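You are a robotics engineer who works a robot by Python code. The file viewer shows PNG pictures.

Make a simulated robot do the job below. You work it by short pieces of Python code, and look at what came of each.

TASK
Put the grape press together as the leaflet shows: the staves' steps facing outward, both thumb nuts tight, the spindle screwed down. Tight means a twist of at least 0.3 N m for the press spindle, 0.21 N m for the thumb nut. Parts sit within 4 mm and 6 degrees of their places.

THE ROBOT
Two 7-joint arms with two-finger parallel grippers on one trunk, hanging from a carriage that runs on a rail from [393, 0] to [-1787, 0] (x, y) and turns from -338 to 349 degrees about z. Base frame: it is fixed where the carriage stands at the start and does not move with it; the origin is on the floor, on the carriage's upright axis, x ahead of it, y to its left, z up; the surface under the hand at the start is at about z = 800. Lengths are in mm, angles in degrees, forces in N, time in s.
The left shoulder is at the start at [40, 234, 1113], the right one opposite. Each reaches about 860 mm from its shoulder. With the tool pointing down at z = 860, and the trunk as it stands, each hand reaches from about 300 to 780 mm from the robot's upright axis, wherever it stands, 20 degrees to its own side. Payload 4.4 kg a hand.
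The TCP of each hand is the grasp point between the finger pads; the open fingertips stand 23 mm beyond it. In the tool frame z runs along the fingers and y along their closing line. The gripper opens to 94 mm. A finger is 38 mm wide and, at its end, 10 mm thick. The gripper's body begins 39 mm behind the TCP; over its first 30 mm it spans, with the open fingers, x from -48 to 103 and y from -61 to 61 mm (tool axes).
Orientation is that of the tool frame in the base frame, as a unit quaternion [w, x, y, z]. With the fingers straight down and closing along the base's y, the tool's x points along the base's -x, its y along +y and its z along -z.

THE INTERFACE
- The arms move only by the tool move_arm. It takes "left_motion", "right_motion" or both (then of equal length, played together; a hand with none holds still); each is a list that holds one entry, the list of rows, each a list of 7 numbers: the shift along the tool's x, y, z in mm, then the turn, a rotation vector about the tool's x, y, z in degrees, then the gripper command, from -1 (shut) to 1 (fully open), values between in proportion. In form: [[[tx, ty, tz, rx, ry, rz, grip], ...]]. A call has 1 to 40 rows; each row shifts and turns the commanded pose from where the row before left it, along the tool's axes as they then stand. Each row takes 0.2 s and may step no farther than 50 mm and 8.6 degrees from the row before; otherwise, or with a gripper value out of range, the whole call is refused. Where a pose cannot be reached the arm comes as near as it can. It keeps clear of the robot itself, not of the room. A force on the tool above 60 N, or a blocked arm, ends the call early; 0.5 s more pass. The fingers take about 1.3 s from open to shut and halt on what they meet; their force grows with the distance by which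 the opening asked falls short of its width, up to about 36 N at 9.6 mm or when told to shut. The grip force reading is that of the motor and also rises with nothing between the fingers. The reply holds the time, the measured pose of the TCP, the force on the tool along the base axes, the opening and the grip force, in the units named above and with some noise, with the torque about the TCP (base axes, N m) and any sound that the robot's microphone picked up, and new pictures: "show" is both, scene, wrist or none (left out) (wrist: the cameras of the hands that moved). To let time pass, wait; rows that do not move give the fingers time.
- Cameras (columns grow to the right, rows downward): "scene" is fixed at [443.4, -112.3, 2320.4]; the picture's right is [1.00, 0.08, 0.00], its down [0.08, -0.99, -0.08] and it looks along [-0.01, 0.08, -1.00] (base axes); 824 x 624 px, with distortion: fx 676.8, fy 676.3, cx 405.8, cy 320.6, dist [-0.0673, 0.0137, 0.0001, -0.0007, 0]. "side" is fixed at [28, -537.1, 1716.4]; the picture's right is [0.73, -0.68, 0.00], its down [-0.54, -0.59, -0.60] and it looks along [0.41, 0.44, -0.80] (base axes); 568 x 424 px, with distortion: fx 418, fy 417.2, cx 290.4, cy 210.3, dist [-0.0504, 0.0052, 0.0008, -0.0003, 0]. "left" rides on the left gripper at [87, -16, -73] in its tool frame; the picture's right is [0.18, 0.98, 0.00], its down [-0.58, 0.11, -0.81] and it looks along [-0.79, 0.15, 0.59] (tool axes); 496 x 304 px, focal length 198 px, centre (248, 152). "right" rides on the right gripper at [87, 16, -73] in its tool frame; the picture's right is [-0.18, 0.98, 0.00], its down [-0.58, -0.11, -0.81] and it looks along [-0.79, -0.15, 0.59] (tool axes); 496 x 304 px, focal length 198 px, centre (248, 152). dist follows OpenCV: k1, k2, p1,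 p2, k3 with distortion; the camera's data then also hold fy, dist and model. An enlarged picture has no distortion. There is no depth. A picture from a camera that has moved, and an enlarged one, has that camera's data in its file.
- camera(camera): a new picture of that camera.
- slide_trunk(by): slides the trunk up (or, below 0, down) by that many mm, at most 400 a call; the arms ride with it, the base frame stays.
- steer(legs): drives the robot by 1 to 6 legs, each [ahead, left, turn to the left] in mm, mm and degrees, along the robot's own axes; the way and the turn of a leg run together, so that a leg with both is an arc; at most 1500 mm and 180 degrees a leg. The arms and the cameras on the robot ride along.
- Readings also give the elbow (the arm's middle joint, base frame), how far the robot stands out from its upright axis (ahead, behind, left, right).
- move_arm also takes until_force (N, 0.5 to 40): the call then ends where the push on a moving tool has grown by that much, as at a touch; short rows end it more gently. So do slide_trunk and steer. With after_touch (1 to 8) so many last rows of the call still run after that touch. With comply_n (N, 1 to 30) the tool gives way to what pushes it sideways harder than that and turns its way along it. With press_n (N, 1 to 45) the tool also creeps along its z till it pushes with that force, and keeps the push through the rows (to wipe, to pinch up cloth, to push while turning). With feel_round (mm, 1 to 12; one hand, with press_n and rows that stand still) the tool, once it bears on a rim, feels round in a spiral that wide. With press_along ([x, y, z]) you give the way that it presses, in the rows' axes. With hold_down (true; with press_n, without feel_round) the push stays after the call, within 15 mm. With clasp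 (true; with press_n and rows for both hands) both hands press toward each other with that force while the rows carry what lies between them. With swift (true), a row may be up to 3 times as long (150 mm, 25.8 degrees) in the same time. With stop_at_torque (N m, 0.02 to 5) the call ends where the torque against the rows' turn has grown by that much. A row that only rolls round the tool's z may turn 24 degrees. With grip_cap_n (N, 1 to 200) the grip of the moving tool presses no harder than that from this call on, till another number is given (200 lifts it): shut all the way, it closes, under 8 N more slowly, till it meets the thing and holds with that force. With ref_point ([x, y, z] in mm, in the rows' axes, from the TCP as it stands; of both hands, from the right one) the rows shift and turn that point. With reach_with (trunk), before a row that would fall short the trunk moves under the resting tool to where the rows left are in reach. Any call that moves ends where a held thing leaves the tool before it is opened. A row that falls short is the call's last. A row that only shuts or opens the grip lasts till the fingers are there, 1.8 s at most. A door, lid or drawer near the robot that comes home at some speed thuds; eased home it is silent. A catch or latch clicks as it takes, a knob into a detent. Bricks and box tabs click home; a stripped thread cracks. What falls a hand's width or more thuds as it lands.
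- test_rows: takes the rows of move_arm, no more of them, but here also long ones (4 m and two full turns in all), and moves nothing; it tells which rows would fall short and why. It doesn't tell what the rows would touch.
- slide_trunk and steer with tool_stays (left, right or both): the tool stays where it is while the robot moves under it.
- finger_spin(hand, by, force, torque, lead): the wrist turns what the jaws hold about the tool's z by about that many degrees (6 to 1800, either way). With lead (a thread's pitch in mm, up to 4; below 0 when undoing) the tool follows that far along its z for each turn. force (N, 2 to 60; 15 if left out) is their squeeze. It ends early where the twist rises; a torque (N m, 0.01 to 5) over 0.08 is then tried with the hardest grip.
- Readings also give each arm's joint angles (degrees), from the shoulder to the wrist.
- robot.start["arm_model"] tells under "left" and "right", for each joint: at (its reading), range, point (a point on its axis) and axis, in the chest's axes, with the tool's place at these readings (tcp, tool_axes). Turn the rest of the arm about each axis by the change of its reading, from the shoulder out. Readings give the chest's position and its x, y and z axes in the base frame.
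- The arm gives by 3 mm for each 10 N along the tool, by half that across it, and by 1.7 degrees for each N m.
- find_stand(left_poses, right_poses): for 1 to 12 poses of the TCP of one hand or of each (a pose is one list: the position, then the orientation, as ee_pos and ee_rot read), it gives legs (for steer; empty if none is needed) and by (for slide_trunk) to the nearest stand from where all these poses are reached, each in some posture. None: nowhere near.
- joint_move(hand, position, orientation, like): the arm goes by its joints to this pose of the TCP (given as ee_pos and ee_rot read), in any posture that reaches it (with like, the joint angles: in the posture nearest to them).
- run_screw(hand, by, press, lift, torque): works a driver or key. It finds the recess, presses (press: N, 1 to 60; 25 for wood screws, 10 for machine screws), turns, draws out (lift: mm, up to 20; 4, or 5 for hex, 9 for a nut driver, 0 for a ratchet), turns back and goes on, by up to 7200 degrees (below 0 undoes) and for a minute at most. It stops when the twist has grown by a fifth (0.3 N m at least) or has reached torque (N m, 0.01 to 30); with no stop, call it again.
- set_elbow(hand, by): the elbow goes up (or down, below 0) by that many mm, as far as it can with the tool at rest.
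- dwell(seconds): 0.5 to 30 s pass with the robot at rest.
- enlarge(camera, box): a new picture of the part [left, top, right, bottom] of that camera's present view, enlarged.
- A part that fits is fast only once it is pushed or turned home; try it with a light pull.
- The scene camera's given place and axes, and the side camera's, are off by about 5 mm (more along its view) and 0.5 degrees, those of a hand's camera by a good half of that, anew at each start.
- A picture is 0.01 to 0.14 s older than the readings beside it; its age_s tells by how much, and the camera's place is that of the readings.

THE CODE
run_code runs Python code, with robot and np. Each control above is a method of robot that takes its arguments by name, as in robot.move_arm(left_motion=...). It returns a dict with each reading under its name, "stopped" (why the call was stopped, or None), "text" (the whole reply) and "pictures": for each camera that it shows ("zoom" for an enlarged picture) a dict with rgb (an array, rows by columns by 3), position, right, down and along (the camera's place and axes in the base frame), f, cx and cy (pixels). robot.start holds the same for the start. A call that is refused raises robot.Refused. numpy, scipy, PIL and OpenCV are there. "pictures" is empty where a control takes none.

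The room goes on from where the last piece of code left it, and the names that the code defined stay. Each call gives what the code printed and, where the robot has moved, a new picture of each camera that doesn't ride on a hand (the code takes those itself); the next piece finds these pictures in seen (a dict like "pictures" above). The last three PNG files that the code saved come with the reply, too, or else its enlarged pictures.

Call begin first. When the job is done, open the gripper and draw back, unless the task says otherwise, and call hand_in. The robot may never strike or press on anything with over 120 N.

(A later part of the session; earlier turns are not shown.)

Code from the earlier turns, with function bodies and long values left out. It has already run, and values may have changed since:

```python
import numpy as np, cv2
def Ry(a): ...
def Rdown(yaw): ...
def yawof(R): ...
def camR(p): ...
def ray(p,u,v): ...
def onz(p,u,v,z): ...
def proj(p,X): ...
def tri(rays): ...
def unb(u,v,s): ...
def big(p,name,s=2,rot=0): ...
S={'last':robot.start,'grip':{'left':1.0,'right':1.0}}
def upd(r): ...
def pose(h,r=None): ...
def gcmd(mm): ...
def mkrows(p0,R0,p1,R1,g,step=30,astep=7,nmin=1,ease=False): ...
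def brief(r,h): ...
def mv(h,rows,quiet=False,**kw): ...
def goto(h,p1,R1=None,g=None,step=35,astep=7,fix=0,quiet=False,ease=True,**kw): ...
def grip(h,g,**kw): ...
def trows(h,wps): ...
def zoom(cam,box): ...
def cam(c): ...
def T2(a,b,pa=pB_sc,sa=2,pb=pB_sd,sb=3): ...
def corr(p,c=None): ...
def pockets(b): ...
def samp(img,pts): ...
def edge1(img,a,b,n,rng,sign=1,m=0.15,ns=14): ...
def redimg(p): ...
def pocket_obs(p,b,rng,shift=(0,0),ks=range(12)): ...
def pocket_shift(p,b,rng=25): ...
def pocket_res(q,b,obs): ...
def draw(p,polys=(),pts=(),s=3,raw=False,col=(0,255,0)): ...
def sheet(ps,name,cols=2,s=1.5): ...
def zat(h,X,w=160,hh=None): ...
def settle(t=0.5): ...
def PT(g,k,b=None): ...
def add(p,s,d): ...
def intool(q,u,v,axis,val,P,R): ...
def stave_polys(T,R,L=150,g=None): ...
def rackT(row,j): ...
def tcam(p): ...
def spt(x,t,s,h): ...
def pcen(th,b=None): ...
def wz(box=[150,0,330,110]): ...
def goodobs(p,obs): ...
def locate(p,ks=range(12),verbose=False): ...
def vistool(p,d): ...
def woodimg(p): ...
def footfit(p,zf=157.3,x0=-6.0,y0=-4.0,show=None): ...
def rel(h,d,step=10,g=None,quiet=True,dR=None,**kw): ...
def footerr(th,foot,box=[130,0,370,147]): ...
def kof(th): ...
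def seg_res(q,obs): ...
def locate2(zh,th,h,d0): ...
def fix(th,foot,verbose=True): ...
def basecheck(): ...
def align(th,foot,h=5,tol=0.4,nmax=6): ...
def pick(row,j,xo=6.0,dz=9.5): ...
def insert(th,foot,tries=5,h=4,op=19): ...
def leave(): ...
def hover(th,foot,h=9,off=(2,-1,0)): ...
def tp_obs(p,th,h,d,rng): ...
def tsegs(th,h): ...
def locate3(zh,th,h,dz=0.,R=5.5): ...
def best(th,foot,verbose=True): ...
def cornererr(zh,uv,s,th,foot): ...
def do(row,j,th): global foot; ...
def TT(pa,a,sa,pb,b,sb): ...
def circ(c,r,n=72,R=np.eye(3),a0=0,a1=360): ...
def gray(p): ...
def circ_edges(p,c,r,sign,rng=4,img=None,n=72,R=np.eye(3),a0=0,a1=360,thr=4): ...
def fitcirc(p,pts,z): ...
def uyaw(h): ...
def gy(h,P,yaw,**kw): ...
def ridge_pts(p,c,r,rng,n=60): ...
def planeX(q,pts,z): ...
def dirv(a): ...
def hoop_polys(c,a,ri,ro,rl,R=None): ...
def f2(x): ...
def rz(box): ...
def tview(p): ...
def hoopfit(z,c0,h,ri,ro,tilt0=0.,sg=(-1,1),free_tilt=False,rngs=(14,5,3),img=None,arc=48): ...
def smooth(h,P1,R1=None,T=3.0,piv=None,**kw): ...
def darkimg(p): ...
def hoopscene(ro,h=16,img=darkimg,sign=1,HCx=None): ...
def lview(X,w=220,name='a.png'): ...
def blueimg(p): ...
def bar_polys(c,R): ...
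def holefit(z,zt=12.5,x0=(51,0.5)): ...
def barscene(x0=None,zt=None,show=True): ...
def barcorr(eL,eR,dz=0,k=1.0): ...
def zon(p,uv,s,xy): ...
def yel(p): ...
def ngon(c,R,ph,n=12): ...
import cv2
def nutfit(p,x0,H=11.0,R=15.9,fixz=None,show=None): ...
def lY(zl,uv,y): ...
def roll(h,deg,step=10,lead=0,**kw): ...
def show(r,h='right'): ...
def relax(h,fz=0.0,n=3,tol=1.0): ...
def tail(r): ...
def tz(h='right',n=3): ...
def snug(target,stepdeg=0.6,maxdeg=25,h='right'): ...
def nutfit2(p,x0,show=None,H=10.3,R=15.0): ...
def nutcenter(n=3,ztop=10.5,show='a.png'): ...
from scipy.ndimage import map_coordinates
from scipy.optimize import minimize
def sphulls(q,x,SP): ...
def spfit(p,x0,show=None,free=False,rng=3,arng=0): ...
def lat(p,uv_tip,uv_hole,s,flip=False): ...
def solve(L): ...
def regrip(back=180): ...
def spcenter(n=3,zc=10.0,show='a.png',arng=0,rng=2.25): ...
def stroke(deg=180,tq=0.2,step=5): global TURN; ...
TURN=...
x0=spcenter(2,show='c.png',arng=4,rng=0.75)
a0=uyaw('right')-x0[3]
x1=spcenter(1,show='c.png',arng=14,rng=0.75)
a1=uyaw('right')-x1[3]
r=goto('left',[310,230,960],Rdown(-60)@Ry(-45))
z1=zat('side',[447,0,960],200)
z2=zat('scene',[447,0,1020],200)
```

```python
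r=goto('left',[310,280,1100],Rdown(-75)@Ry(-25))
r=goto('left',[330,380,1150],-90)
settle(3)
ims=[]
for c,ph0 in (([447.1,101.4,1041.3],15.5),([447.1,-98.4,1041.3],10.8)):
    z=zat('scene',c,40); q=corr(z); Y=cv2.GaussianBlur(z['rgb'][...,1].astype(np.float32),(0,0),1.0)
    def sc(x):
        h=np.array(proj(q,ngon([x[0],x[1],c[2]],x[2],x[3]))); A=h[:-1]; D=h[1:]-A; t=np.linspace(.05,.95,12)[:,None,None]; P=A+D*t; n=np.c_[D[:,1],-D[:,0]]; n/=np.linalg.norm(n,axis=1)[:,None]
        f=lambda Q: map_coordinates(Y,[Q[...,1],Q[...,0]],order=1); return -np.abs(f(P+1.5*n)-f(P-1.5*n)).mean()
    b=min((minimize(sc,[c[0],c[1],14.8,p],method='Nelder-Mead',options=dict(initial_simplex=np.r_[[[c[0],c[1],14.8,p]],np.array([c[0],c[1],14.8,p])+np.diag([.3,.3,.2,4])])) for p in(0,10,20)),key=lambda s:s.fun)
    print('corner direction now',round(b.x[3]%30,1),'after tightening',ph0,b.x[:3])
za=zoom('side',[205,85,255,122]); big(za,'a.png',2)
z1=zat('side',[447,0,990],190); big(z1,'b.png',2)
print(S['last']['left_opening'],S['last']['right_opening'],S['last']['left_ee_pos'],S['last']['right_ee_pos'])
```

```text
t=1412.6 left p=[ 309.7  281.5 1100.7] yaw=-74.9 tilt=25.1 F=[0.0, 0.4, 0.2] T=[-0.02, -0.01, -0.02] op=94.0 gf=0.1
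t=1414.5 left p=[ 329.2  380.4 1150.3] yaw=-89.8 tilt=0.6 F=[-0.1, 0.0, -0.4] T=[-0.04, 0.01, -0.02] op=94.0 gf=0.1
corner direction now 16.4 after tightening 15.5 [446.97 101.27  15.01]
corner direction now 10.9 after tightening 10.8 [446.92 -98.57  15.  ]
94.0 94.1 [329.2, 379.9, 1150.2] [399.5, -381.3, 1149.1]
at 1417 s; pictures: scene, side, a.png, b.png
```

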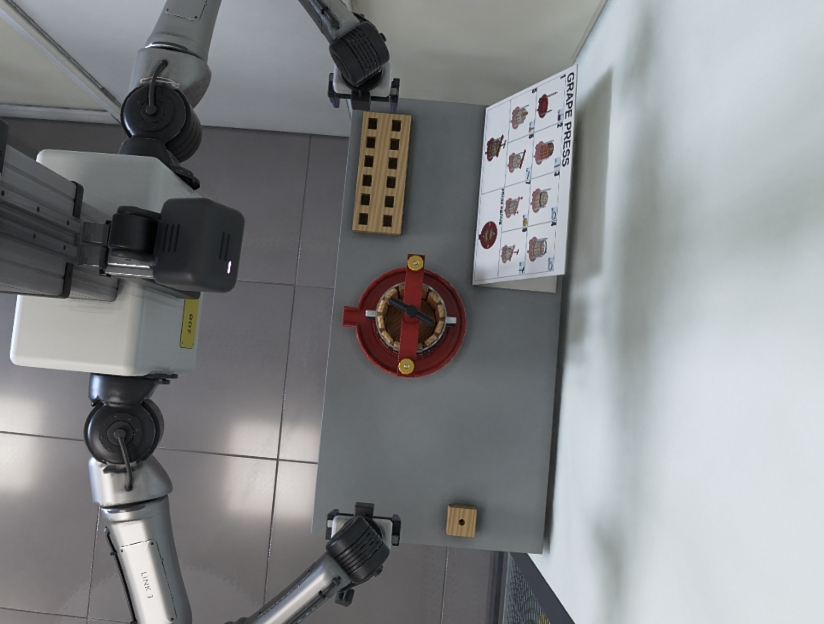

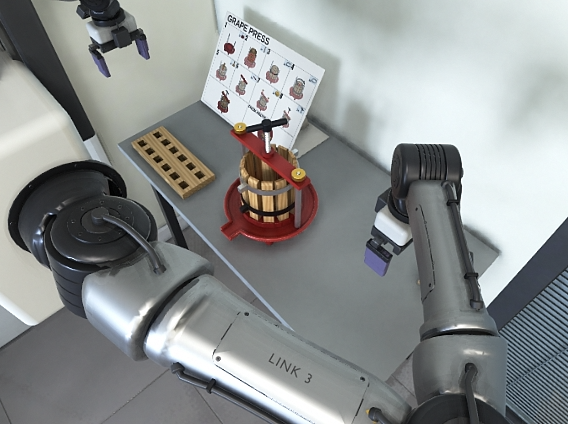

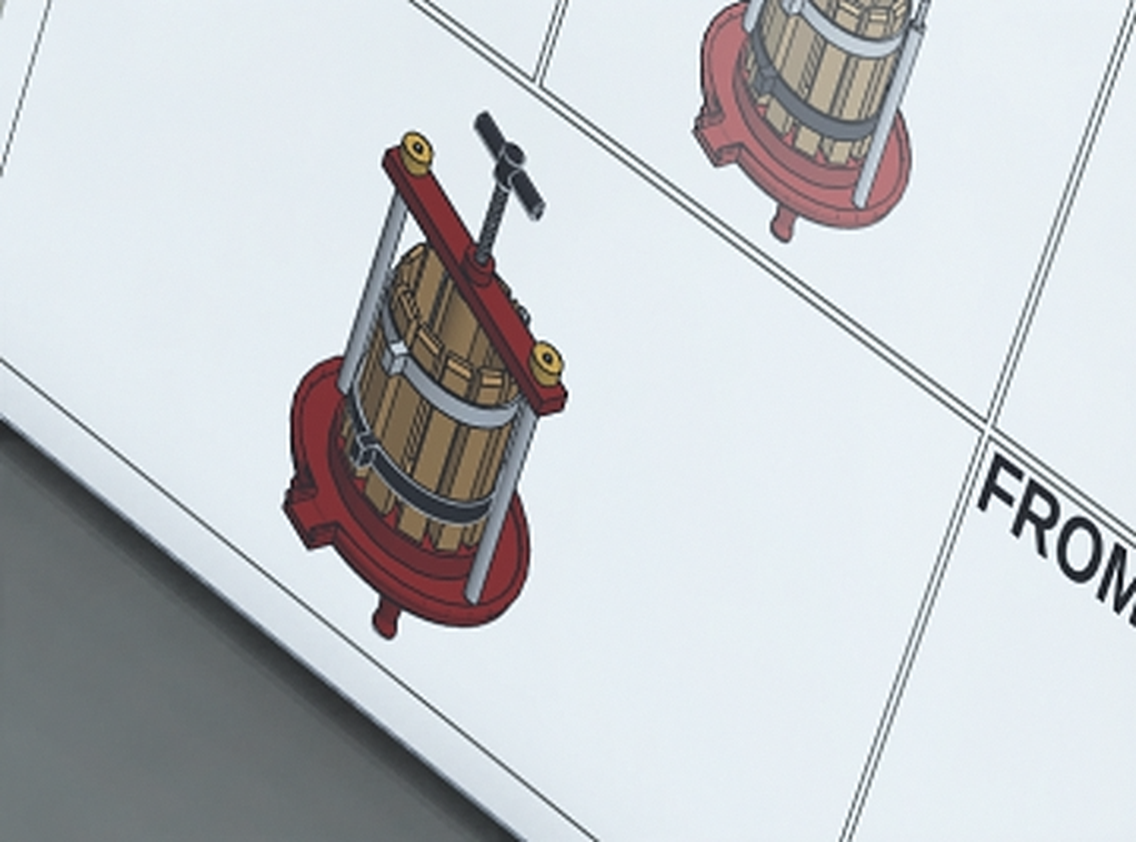

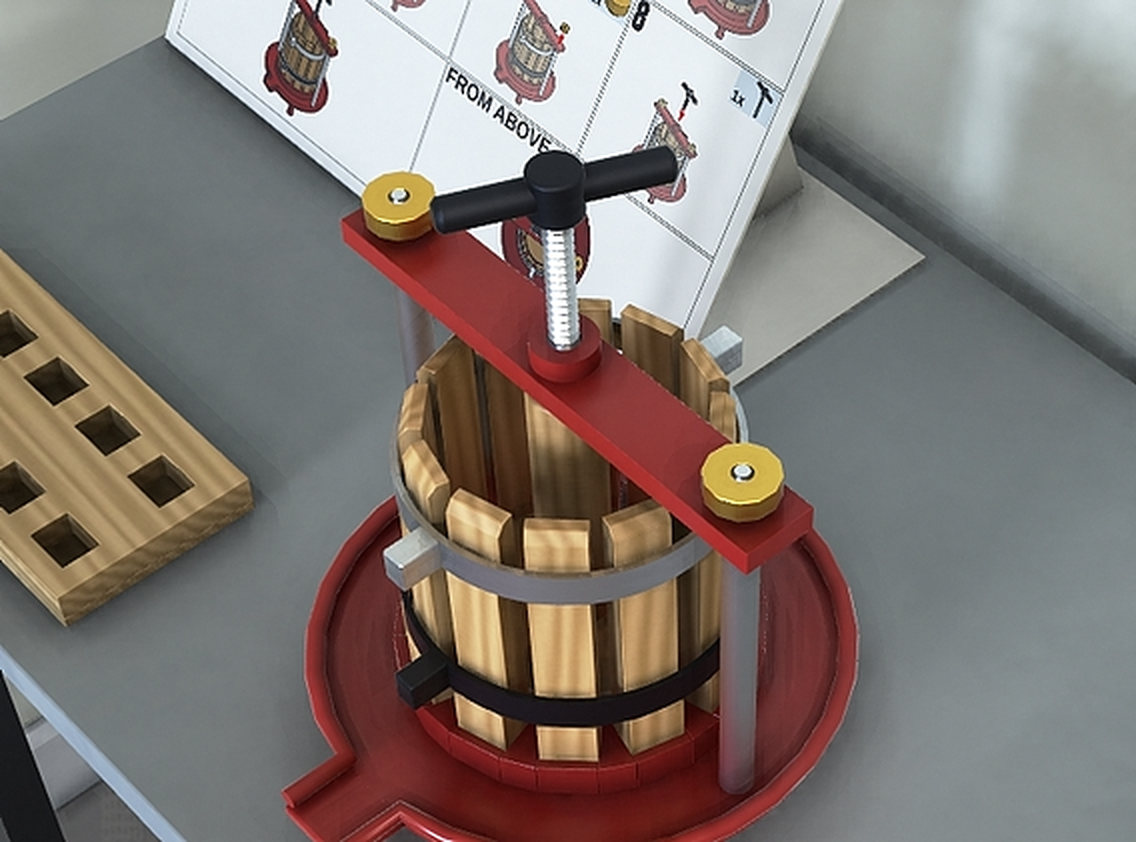

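Request:
hand_in()

```text
Handed in.
```

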